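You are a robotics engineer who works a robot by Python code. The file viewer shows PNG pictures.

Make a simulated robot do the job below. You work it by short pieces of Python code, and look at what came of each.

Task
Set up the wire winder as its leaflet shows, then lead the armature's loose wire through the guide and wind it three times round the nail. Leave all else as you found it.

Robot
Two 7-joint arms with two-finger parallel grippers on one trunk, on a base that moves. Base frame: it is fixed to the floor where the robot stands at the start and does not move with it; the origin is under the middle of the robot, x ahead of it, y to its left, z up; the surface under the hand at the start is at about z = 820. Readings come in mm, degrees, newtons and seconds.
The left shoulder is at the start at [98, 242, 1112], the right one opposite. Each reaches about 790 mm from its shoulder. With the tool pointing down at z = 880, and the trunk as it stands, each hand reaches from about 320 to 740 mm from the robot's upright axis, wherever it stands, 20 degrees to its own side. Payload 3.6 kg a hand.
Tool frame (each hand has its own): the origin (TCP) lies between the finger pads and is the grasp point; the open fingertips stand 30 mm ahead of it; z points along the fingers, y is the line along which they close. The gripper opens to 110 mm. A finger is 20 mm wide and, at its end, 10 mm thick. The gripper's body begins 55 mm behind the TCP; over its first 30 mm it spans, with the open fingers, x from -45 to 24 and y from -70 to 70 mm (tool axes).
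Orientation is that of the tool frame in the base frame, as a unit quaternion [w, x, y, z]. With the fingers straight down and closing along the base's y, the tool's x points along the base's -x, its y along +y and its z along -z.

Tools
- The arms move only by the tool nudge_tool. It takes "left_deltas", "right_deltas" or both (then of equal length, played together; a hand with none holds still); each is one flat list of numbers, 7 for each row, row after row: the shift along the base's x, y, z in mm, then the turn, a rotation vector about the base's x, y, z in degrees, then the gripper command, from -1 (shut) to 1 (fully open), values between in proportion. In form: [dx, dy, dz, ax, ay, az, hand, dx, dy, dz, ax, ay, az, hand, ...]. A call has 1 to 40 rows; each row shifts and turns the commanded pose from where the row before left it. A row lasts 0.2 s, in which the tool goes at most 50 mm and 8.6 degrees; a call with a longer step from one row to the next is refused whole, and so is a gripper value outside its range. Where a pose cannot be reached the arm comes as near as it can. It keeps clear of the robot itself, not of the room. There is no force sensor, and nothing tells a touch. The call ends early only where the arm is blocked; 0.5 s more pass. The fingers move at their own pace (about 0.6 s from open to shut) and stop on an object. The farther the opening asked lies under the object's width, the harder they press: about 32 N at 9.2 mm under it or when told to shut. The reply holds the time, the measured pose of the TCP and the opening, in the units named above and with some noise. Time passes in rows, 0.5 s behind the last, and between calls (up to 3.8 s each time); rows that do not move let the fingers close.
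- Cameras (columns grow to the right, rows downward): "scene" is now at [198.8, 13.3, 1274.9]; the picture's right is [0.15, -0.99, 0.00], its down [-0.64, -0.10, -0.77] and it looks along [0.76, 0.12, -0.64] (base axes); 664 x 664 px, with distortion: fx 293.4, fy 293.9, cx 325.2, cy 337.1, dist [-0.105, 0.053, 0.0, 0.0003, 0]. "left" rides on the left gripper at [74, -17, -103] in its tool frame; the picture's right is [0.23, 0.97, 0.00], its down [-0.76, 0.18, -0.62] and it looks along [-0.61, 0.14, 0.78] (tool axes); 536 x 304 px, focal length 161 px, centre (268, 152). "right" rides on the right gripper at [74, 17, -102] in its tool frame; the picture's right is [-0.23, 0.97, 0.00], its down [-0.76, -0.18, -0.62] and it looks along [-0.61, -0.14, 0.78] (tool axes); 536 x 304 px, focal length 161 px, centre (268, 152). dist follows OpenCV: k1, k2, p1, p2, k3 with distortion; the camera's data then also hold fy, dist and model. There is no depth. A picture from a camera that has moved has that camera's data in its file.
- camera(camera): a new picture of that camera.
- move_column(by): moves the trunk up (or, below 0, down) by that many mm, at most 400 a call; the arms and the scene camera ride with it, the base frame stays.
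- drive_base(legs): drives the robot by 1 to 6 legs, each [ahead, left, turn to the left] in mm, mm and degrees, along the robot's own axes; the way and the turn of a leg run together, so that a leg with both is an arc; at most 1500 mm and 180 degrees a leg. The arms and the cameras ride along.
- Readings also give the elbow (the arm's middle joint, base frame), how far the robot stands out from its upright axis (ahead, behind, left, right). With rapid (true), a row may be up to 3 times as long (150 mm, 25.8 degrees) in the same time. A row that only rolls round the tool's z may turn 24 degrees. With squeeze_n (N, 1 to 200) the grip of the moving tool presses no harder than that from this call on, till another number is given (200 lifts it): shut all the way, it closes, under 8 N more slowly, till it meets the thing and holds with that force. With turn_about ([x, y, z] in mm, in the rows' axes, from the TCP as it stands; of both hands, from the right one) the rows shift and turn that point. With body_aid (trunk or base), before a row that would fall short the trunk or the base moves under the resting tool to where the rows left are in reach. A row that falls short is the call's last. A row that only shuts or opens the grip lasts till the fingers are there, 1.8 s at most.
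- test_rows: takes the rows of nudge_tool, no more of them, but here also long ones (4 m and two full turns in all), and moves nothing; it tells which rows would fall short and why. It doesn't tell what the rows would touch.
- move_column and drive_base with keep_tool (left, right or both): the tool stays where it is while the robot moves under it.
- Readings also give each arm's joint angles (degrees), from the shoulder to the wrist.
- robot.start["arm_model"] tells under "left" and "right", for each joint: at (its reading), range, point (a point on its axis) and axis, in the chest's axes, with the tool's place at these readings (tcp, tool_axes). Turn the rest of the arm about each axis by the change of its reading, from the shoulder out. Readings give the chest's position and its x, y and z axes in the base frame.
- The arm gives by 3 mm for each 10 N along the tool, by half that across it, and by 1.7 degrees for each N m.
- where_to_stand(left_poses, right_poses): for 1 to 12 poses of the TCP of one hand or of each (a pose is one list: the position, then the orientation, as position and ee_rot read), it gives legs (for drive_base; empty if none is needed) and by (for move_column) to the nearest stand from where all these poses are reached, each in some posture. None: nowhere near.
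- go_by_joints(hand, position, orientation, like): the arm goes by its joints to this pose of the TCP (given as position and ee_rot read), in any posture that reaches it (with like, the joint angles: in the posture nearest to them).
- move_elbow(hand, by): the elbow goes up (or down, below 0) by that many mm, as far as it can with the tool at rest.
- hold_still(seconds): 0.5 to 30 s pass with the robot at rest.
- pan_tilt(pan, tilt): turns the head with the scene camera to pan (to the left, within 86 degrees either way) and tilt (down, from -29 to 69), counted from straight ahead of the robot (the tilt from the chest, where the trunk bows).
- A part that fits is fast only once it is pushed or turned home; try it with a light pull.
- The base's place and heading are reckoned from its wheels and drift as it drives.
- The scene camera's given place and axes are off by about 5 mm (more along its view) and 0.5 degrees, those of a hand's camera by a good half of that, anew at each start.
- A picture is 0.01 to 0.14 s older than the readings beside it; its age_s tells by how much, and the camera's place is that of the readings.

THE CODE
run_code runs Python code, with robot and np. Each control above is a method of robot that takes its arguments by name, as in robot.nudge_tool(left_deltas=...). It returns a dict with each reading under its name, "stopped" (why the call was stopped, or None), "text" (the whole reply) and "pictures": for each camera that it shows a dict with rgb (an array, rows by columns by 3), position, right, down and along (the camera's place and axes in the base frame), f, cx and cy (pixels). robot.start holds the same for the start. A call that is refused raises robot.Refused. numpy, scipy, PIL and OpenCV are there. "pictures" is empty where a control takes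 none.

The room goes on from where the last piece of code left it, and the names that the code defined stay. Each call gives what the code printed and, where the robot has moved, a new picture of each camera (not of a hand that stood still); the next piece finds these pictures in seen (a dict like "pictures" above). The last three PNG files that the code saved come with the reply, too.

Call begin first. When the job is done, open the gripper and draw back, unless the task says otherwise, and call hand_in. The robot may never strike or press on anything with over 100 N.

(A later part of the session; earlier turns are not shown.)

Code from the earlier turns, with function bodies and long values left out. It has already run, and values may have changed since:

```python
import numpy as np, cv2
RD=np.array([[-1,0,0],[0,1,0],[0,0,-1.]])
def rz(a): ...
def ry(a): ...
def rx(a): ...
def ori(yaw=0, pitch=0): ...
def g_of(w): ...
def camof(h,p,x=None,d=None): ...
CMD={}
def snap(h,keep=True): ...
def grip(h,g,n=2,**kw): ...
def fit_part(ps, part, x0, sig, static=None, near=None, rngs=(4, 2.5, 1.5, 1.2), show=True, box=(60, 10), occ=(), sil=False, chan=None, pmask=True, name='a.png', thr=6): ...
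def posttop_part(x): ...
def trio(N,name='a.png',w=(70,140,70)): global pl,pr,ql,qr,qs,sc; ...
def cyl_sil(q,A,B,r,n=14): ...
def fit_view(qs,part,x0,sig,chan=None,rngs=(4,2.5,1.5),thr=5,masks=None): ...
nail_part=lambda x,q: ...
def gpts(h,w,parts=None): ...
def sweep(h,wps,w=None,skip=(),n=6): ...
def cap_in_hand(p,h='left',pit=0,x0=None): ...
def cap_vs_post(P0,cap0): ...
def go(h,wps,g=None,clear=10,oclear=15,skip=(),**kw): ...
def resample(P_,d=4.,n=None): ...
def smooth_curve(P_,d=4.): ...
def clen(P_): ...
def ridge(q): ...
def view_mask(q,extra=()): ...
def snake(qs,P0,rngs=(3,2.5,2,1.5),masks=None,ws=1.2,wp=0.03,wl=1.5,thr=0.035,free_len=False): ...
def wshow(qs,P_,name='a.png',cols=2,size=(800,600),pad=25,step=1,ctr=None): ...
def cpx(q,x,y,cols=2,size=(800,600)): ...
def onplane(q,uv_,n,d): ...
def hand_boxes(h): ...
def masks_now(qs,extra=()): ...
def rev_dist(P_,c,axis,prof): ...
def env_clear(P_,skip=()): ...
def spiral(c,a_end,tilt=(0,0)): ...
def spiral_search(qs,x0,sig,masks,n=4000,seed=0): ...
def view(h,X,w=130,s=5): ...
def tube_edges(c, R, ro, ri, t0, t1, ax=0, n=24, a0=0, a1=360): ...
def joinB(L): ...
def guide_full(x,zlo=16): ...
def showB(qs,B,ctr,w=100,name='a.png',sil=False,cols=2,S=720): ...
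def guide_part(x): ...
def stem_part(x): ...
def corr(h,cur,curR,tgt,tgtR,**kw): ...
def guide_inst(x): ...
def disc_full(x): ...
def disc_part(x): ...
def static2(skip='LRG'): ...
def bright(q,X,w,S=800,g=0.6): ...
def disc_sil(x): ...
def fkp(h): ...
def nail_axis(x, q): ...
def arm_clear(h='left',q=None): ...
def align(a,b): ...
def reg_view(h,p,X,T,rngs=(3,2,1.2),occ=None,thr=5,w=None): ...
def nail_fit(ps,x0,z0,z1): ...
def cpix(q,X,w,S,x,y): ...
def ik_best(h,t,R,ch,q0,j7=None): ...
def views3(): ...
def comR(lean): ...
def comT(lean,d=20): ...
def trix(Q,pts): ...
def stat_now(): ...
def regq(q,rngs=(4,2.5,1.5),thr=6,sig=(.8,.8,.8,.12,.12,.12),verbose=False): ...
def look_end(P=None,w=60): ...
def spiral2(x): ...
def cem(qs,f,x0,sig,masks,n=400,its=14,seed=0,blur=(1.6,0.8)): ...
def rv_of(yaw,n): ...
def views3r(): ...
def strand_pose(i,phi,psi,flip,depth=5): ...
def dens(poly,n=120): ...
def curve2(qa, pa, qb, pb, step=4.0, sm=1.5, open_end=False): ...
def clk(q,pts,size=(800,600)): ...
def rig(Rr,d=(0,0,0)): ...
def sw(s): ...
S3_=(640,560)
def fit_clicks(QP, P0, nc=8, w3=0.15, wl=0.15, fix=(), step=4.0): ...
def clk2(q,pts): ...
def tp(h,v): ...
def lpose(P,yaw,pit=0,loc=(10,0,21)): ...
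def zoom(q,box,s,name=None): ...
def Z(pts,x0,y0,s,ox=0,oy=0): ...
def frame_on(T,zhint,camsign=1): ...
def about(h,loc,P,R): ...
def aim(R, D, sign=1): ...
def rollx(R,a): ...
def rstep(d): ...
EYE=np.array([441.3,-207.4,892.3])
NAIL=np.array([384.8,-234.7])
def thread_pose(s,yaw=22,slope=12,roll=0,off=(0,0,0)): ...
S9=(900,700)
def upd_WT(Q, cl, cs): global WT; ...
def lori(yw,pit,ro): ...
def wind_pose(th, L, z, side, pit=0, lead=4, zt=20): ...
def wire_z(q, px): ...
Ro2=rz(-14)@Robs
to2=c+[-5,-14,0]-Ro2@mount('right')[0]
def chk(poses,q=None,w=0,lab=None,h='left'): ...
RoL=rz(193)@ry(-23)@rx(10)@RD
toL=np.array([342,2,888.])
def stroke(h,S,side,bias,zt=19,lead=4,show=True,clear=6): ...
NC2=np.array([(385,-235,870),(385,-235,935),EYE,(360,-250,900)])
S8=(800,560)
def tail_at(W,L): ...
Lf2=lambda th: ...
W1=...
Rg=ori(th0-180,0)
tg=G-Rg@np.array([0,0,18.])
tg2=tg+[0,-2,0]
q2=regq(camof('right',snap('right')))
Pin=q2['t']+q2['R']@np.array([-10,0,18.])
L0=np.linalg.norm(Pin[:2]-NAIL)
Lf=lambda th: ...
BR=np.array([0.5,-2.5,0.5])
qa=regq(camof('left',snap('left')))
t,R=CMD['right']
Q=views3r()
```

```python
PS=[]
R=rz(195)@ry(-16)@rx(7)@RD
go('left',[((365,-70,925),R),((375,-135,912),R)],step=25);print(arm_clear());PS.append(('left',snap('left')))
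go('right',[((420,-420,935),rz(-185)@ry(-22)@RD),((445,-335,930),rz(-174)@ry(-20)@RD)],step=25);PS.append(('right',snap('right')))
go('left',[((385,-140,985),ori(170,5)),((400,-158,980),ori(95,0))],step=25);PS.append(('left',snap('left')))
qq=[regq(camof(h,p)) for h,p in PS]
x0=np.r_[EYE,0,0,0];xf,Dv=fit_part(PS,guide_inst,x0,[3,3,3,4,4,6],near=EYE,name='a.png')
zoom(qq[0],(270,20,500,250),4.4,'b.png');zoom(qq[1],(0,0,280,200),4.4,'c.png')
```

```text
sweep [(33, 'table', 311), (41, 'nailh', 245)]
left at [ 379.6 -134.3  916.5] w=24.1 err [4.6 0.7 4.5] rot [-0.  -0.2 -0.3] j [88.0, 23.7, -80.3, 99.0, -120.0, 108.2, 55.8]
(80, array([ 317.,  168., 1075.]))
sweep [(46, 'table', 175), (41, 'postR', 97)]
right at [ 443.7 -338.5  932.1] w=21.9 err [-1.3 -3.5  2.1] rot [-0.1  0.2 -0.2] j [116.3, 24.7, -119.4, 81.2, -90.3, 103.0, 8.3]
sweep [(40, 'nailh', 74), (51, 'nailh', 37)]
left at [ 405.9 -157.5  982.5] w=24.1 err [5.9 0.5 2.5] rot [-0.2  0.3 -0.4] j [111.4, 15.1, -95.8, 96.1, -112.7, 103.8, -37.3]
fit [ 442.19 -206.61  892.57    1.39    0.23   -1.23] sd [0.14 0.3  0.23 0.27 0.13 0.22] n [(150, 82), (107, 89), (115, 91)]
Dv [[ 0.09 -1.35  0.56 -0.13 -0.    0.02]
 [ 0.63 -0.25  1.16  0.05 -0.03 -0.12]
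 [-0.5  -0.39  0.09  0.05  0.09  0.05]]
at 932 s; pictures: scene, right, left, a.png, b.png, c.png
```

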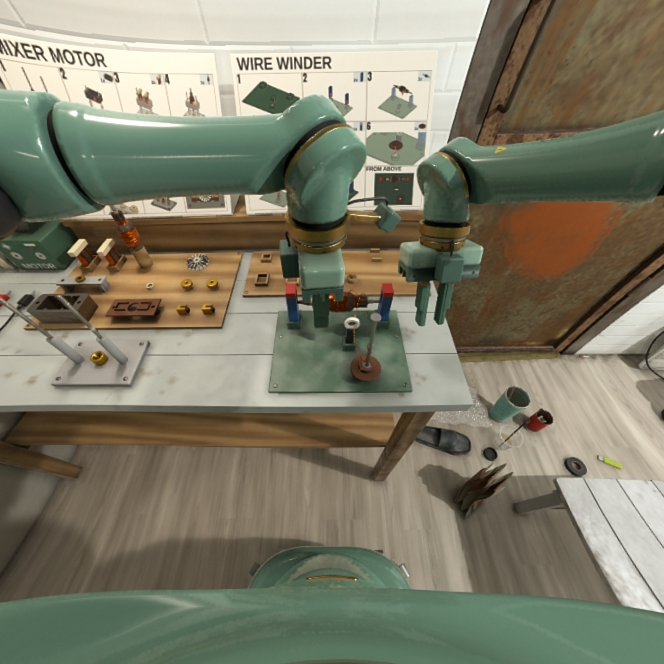

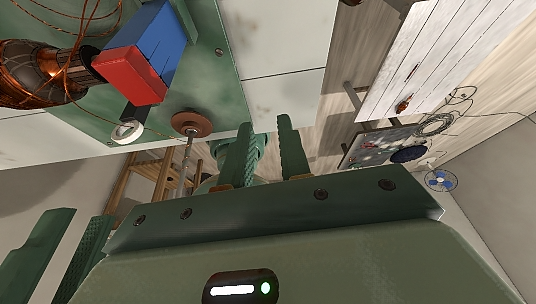

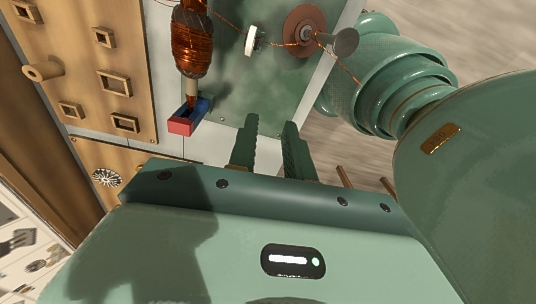

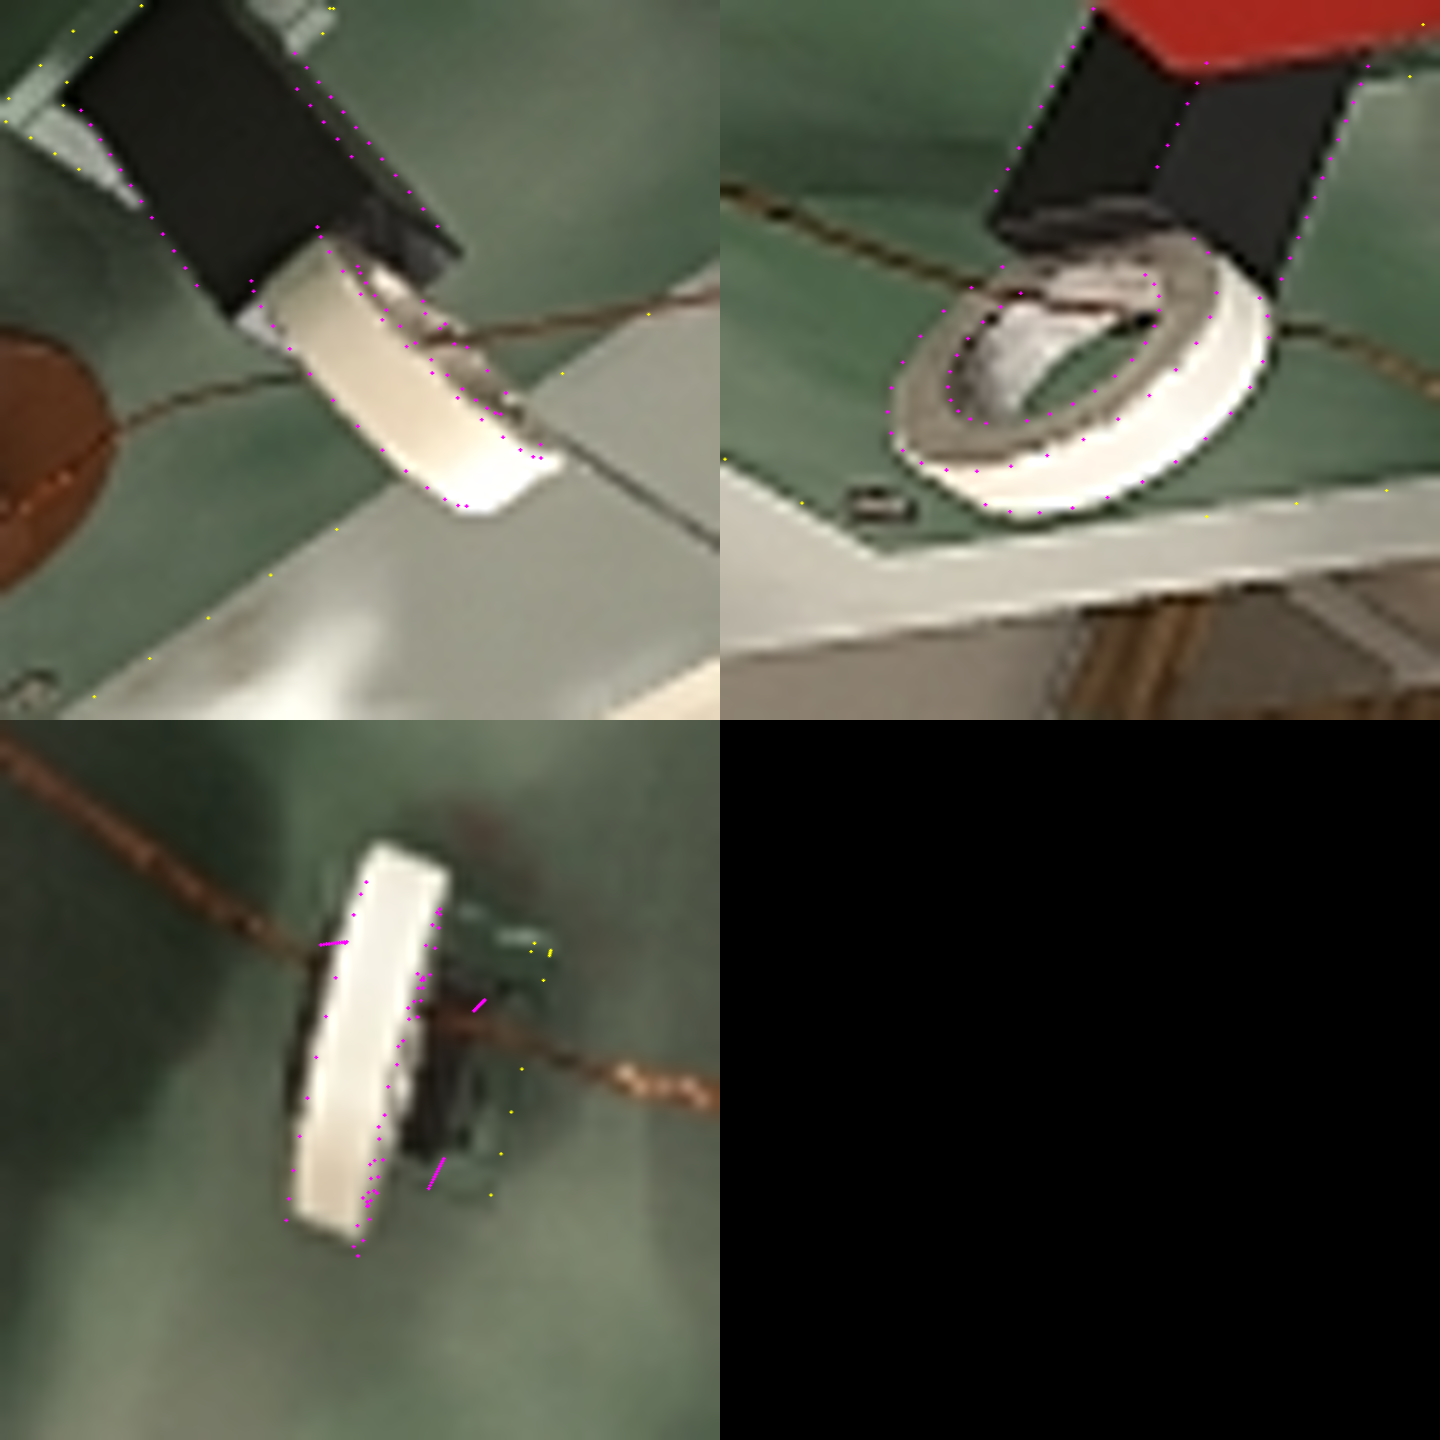

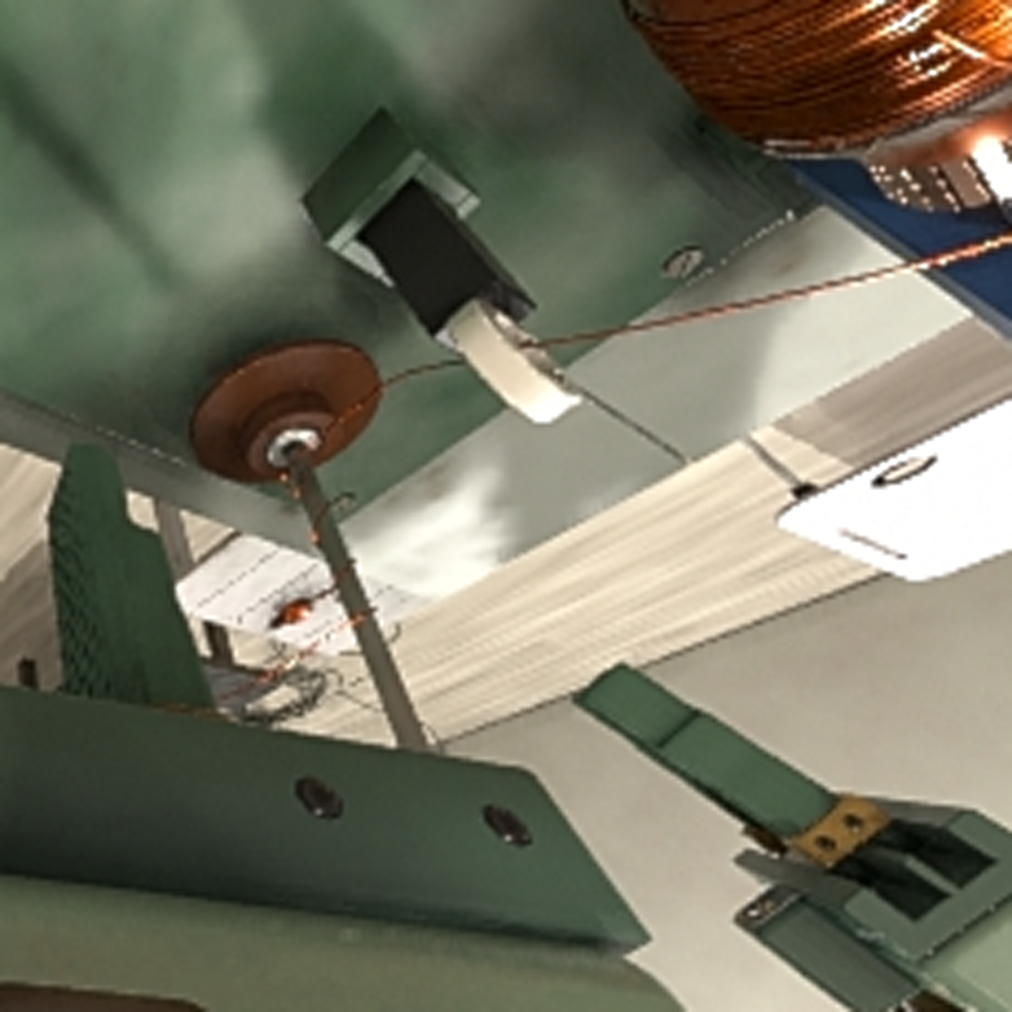

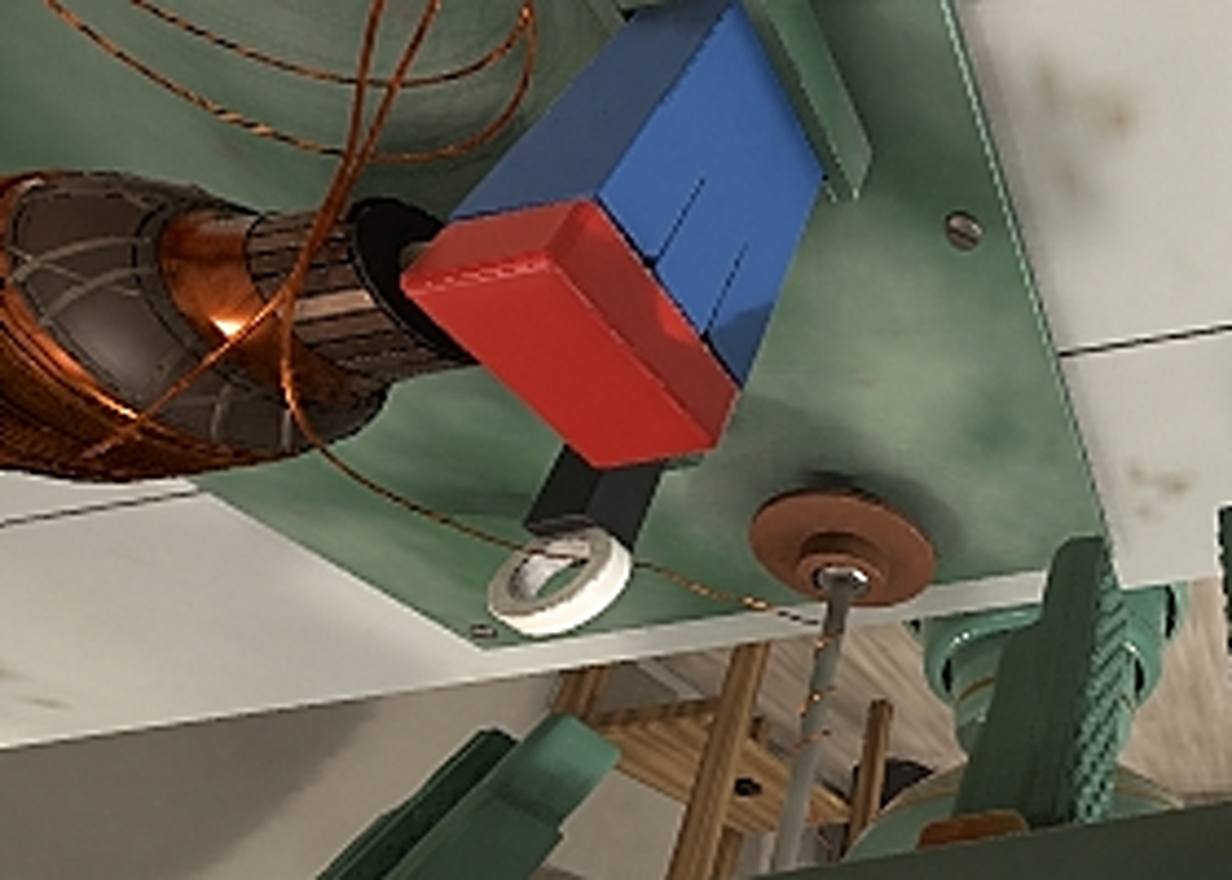

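```python
print(CMD)
print(arm_clear())
print(toL, to2)
print(np.round(RoL,2)); print(np.round(Ro2,2))
```

```text
{'left': (array([ 400., -158.,  980.]), array([[ 0.09, -1.  ,  0.  ],
       [-1.  , -0.09,  0.  ],
       [ 0.  ,  0.  , -1.  ]])), 'right': (array([ 445., -335.,  930.]), array([[ 0.93,  0.1 , -0.34],
       [ 0.1 , -0.99, -0.04],
       [-0.34,  0.  , -0.94]]))}
(181, array([ 330.,  122., 1189.]))
[342.   2. 888.] [ 362.9  -463.12  892.  ]
[[ 0.9   0.29 -0.34]
 [ 0.21 -0.94 -0.26]
 [-0.39  0.16 -0.91]]
[[ 0.84 -0.42 -0.34]
 [-0.26 -0.87  0.43]
 [-0.47 -0.27 -0.84]]
at 932 s; pictures: none, as the robot has not moved
```

```python
try:
    r=go('left',[(np.array([400.,-110.,1020.]),None),(np.array([360.,-20.,1030.]),None)])
    print(r['stopped'] if isinstance(r,dict) else r)
except Exception as e: print('L',e)
print(arm_clear())
try:
    r=go('right',[(np.array([445.,-385.,950.]),None),(np.array([410.,-440.,990.]),None)])
    print(r['stopped'] if isinstance(r,dict) else r)
except Exception as e: print('R',e)
print(CMD['left'][0],CMD['right'][0])
```

```text
sweep [(63, 'nailh', 45), (99, 'postL', 99)]
left at [ 365.4  -20.  1032.6] w=24.1 err [5.4 0.  2.6] rot [-0.3  0.  -0.2] j [120.0, 41.3, -95.4, 117.4, -109.0, 109.0, -44.4]
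None
(203, array([ 268.,  254., 1217.]))
sweep [(47, 'postR', 187), (92, 'postR', 222)]
right at [ 411.3 -445.7  990.2] w=21.9 err [ 1.3 -5.7  0.2] rot [-0.   0.2 -0.1] j [130.1, 41.4, -126.7, 93.3, -92.4, 109.1, -1.2]
None
[ 360.  -20. 1030.] [ 410. -440.  990.]
at 935 s; pictures: scene, right, left
```

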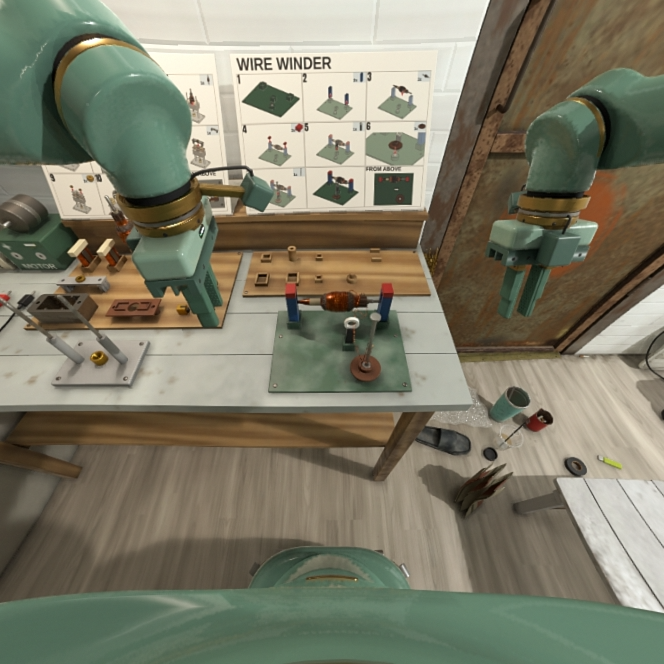

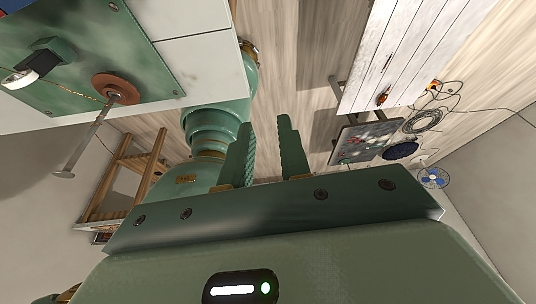

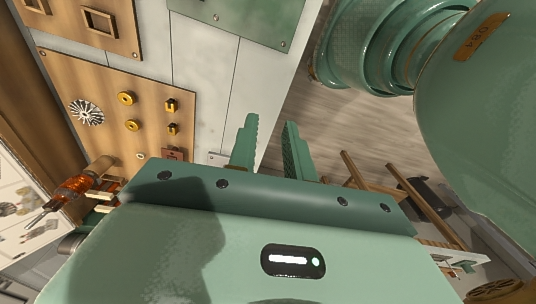

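```python
grip('left',1,4); grip('right',1,4)
r=robot.hold_still(seconds=8)
print(r['text'][:900])
from PIL import Image
q=robot.camera(camera='scene')['pictures']['scene']
im=Image.fromarray(q['rgb'])
im.crop((260,265,430,405)).resize((1190,980),Image.LANCZOS).save('fin_scene.png')
im.crop((230,45,440,215)).resize((1260,1020),Image.LANCZOS).save('fin_leaf.png')
q=robot.camera(camera='right')['pictures']['right']
Image.fromarray(q['rgb']).crop((0,20,180,190)).resize((1080,1020),Image.LANCZOS).save('fin_right.png')
```

```text
left width 109.9
right width 109.5
clock: 945.7
left_position: [346.4, 115.5, 1032.5]
left_ee_rot: [0.003, 0.851, -0.526, -0.001]
left_grip_width: 109.9
left_joint angles: [120.0, 41.1, -95.4, 117.2, -108.9, 109.2, -44.5]
left_elbow: [154.6, 333.8, 1217.7]
right_position: [546.4, -262.2, 990.5]
right_ee_rot: [0.043, 0.955, 0.239, -0.169]
right_grip_width: 109.5
right_joint angles: [130.1, 41.1, -126.8, 93.2, -92.4, 109.4, -1.7]
right_elbow: [451.5, -468.4, 1242.0]
trunk travel left (down, up): [-256.0, 507.0]
robot x, y, heading: [3.1, -184.2, 21.4]
stands out: [612.0, 315.0, 488.0, 508.0]
chest position: [67.2, -157.1, 1140.4]
chest axes: [[0.9138, 0.3572, -0.1933], [-0.3641, 0.9314, 0.0], [0.1801, 0.0703, 0.9811]]
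head pan, tilt: [0.1, 52.0]
at 946 s; pictures: scene, right, left, fin_scene.png, fin_leaf.png, fin_right.png
```

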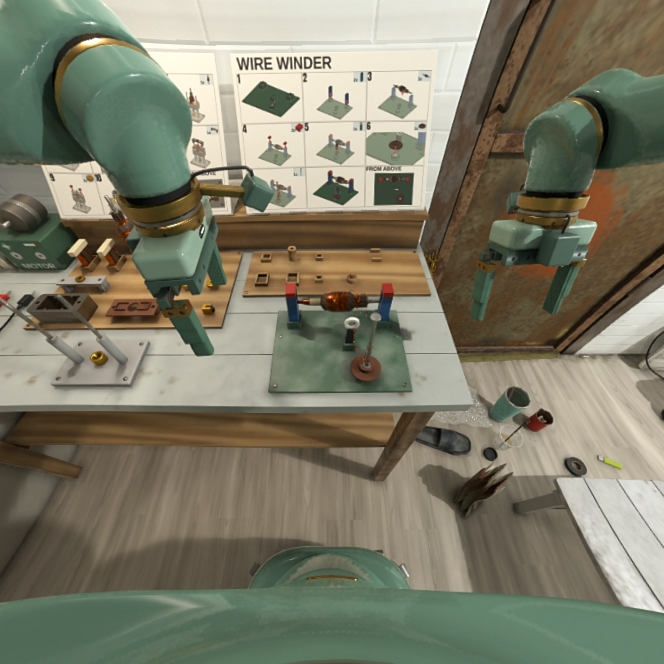

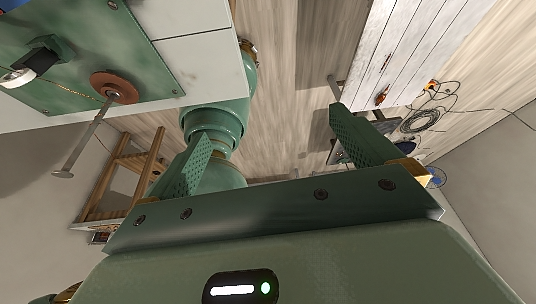

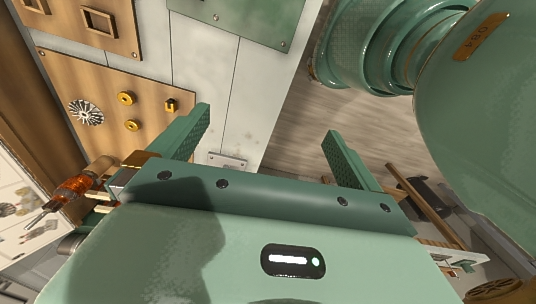

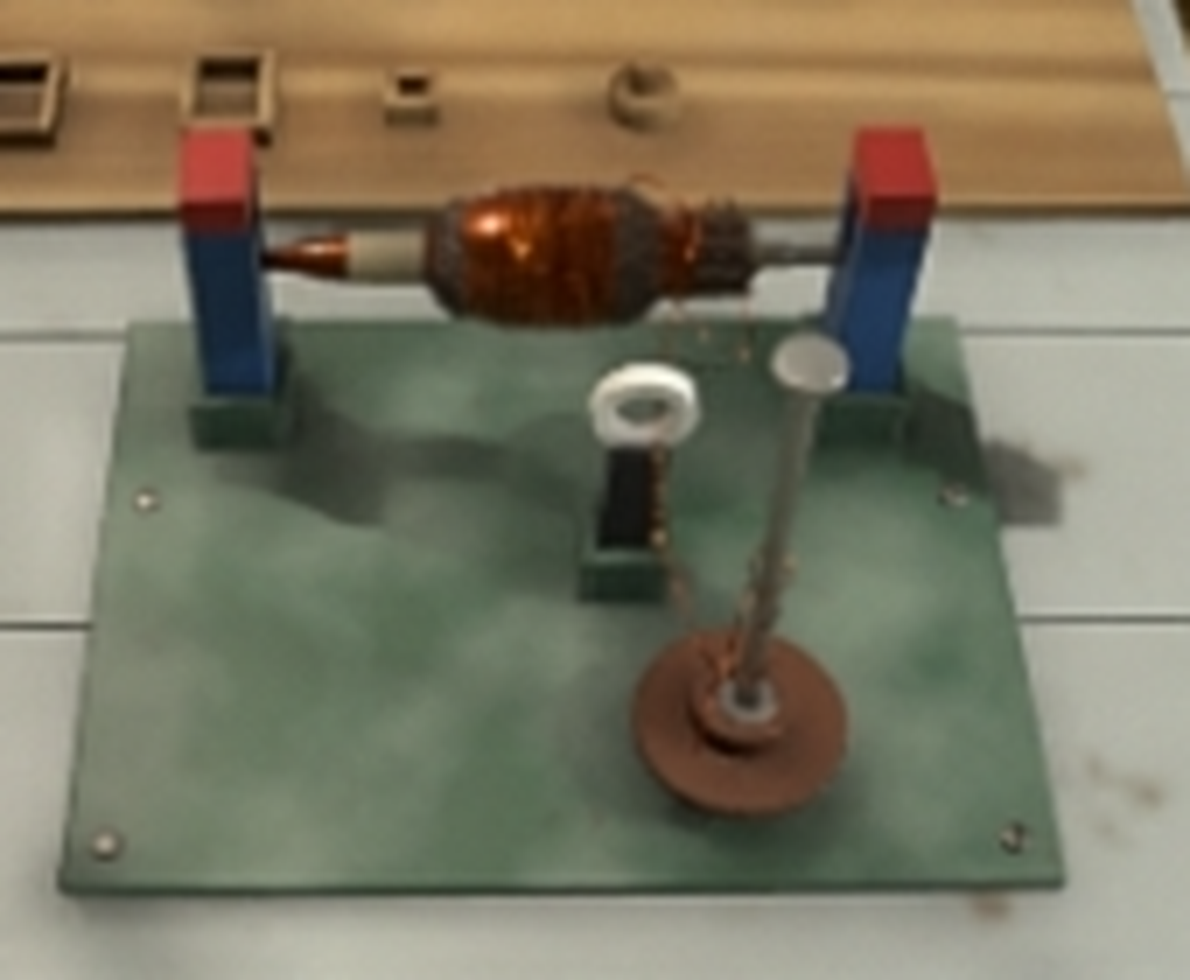

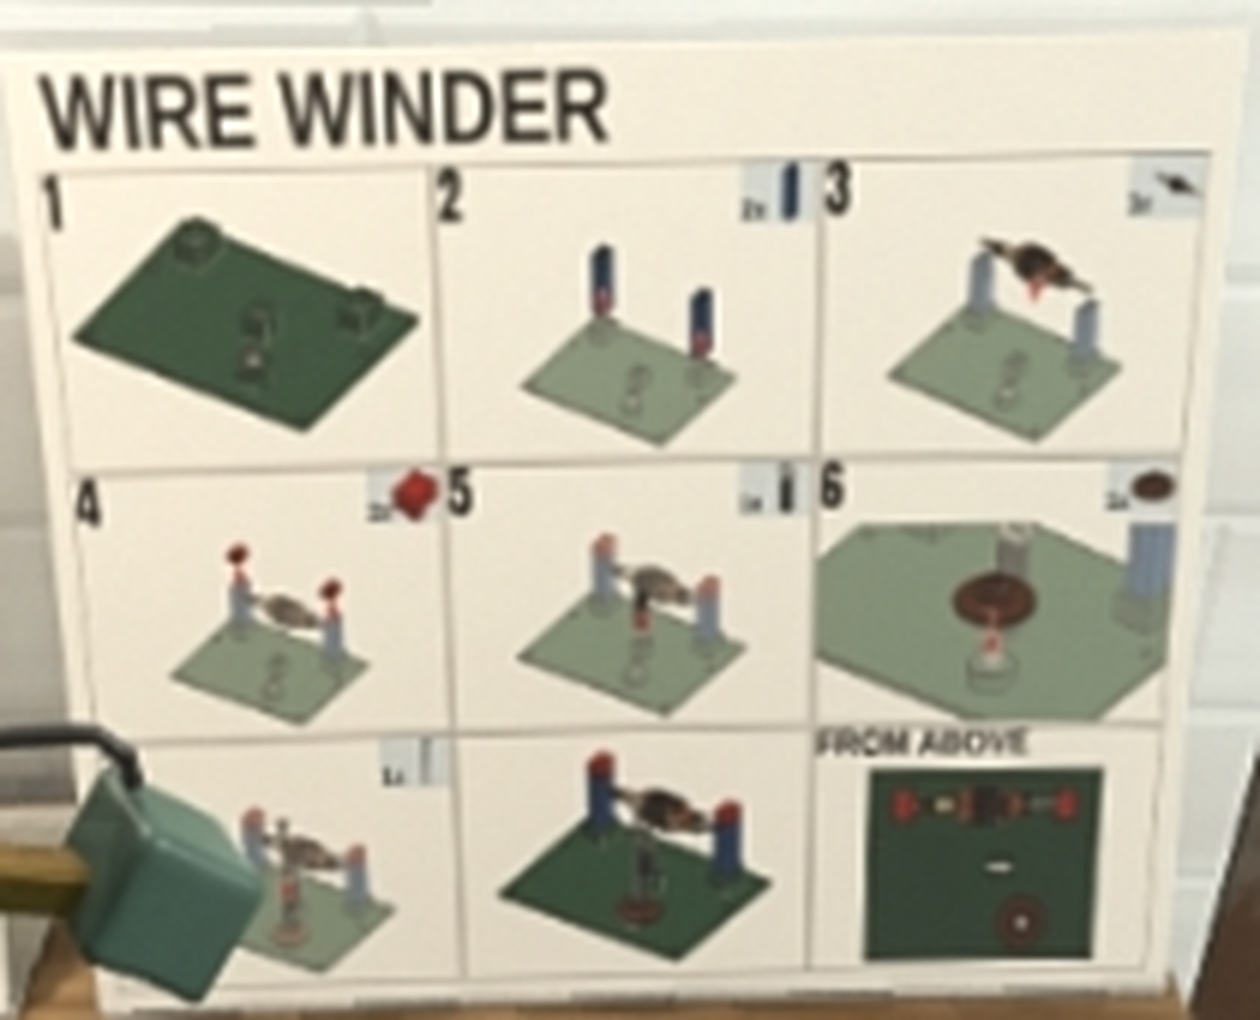

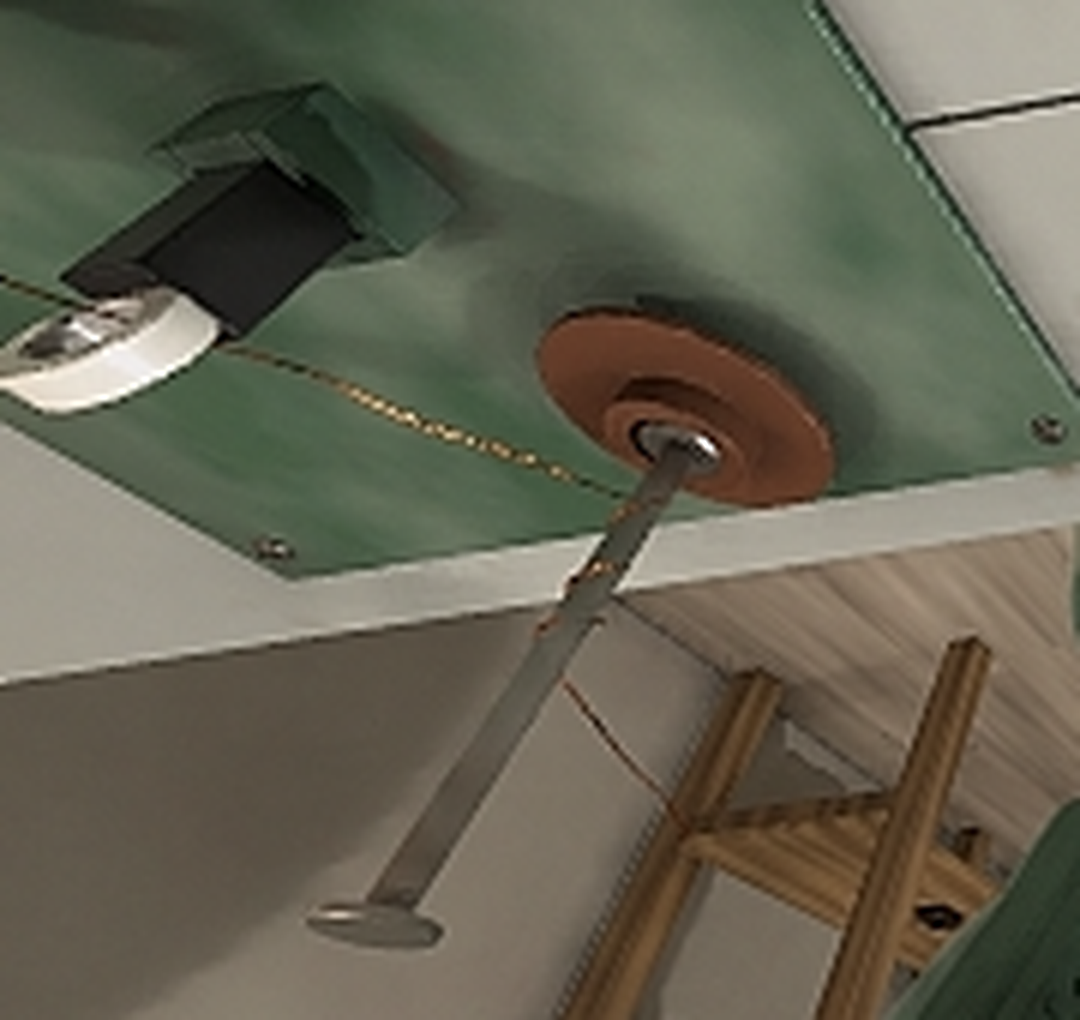

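```python
s=robot.start['pictures']['scene']['rgb']
Image.fromarray(s).resize((1328,1328),Image.LANCZOS).save('fin_start.png')
q=robot.camera(camera='scene')['pictures']['scene']
Image.fromarray(q['rgb']).crop((0,170,260,420)).resize((1040,1000),Image.LANCZOS).save('fin_other.png')
```

```text
at 946 s; pictures: fin_start.png, fin_other.png
```

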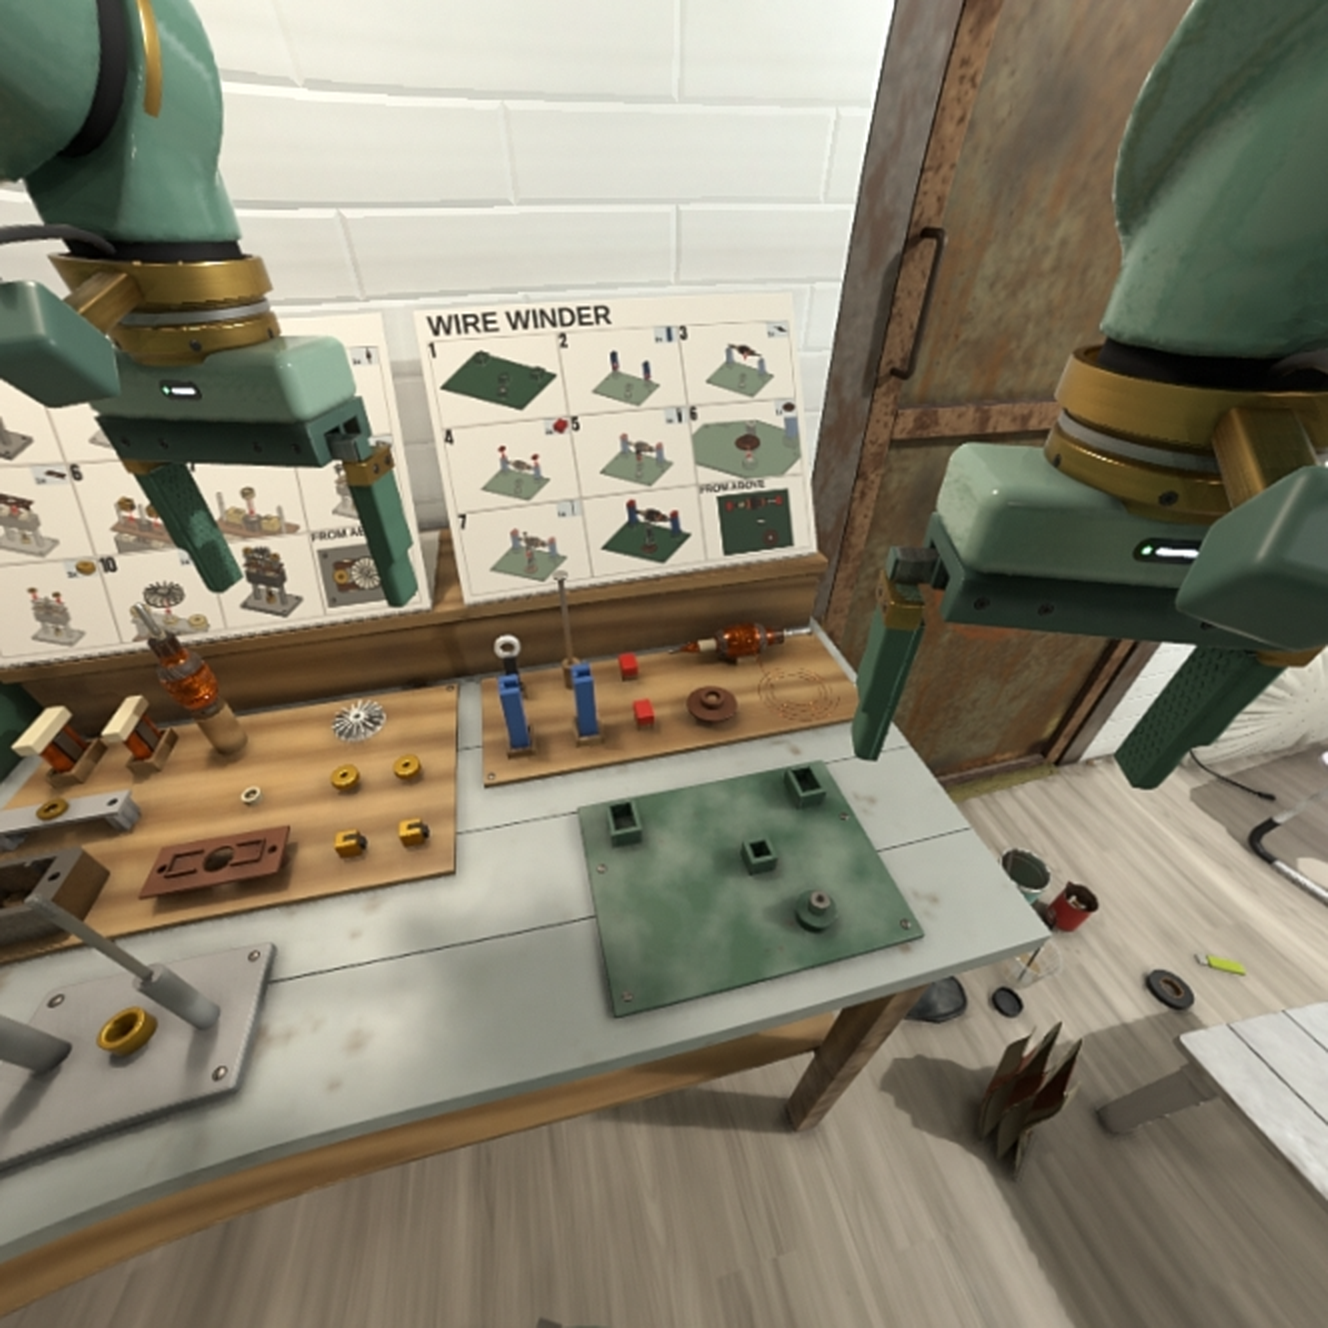

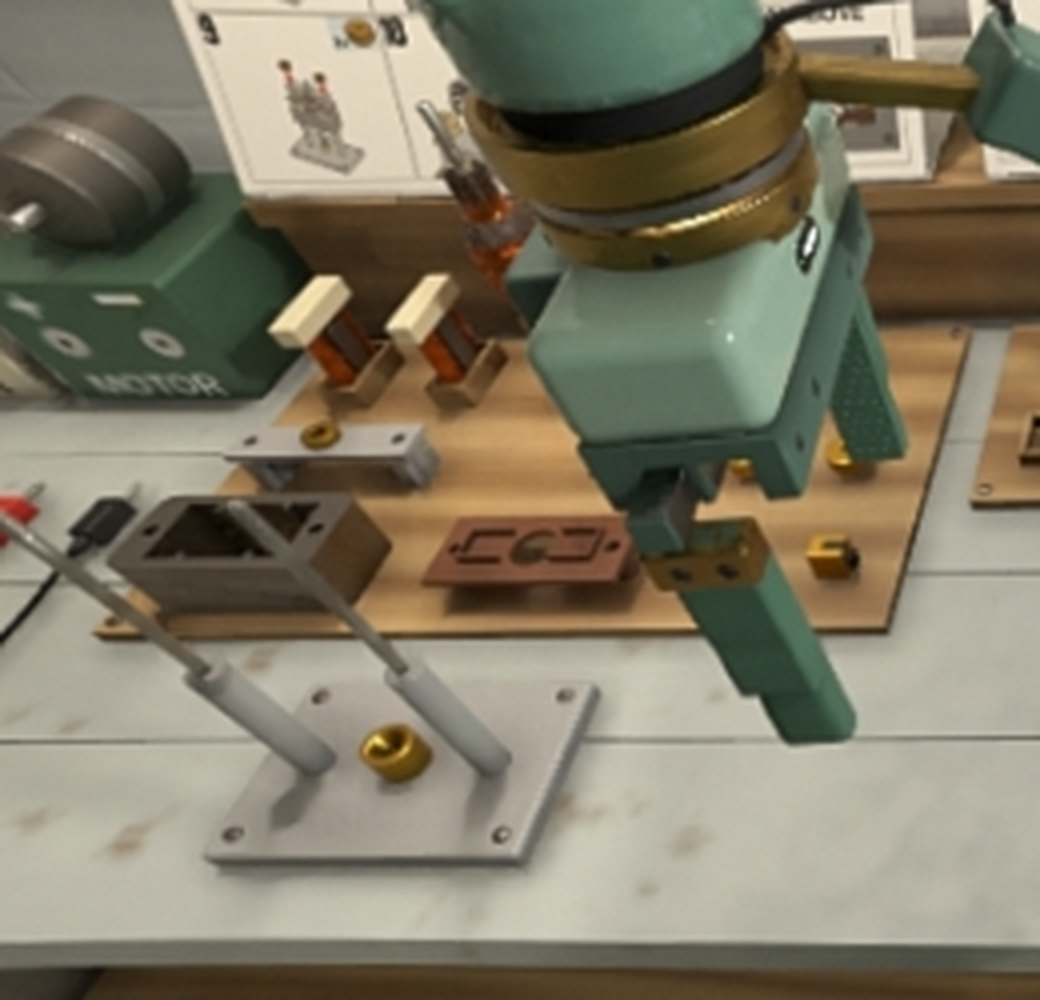

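Request:
hand_in()

```text
Handed in.
```

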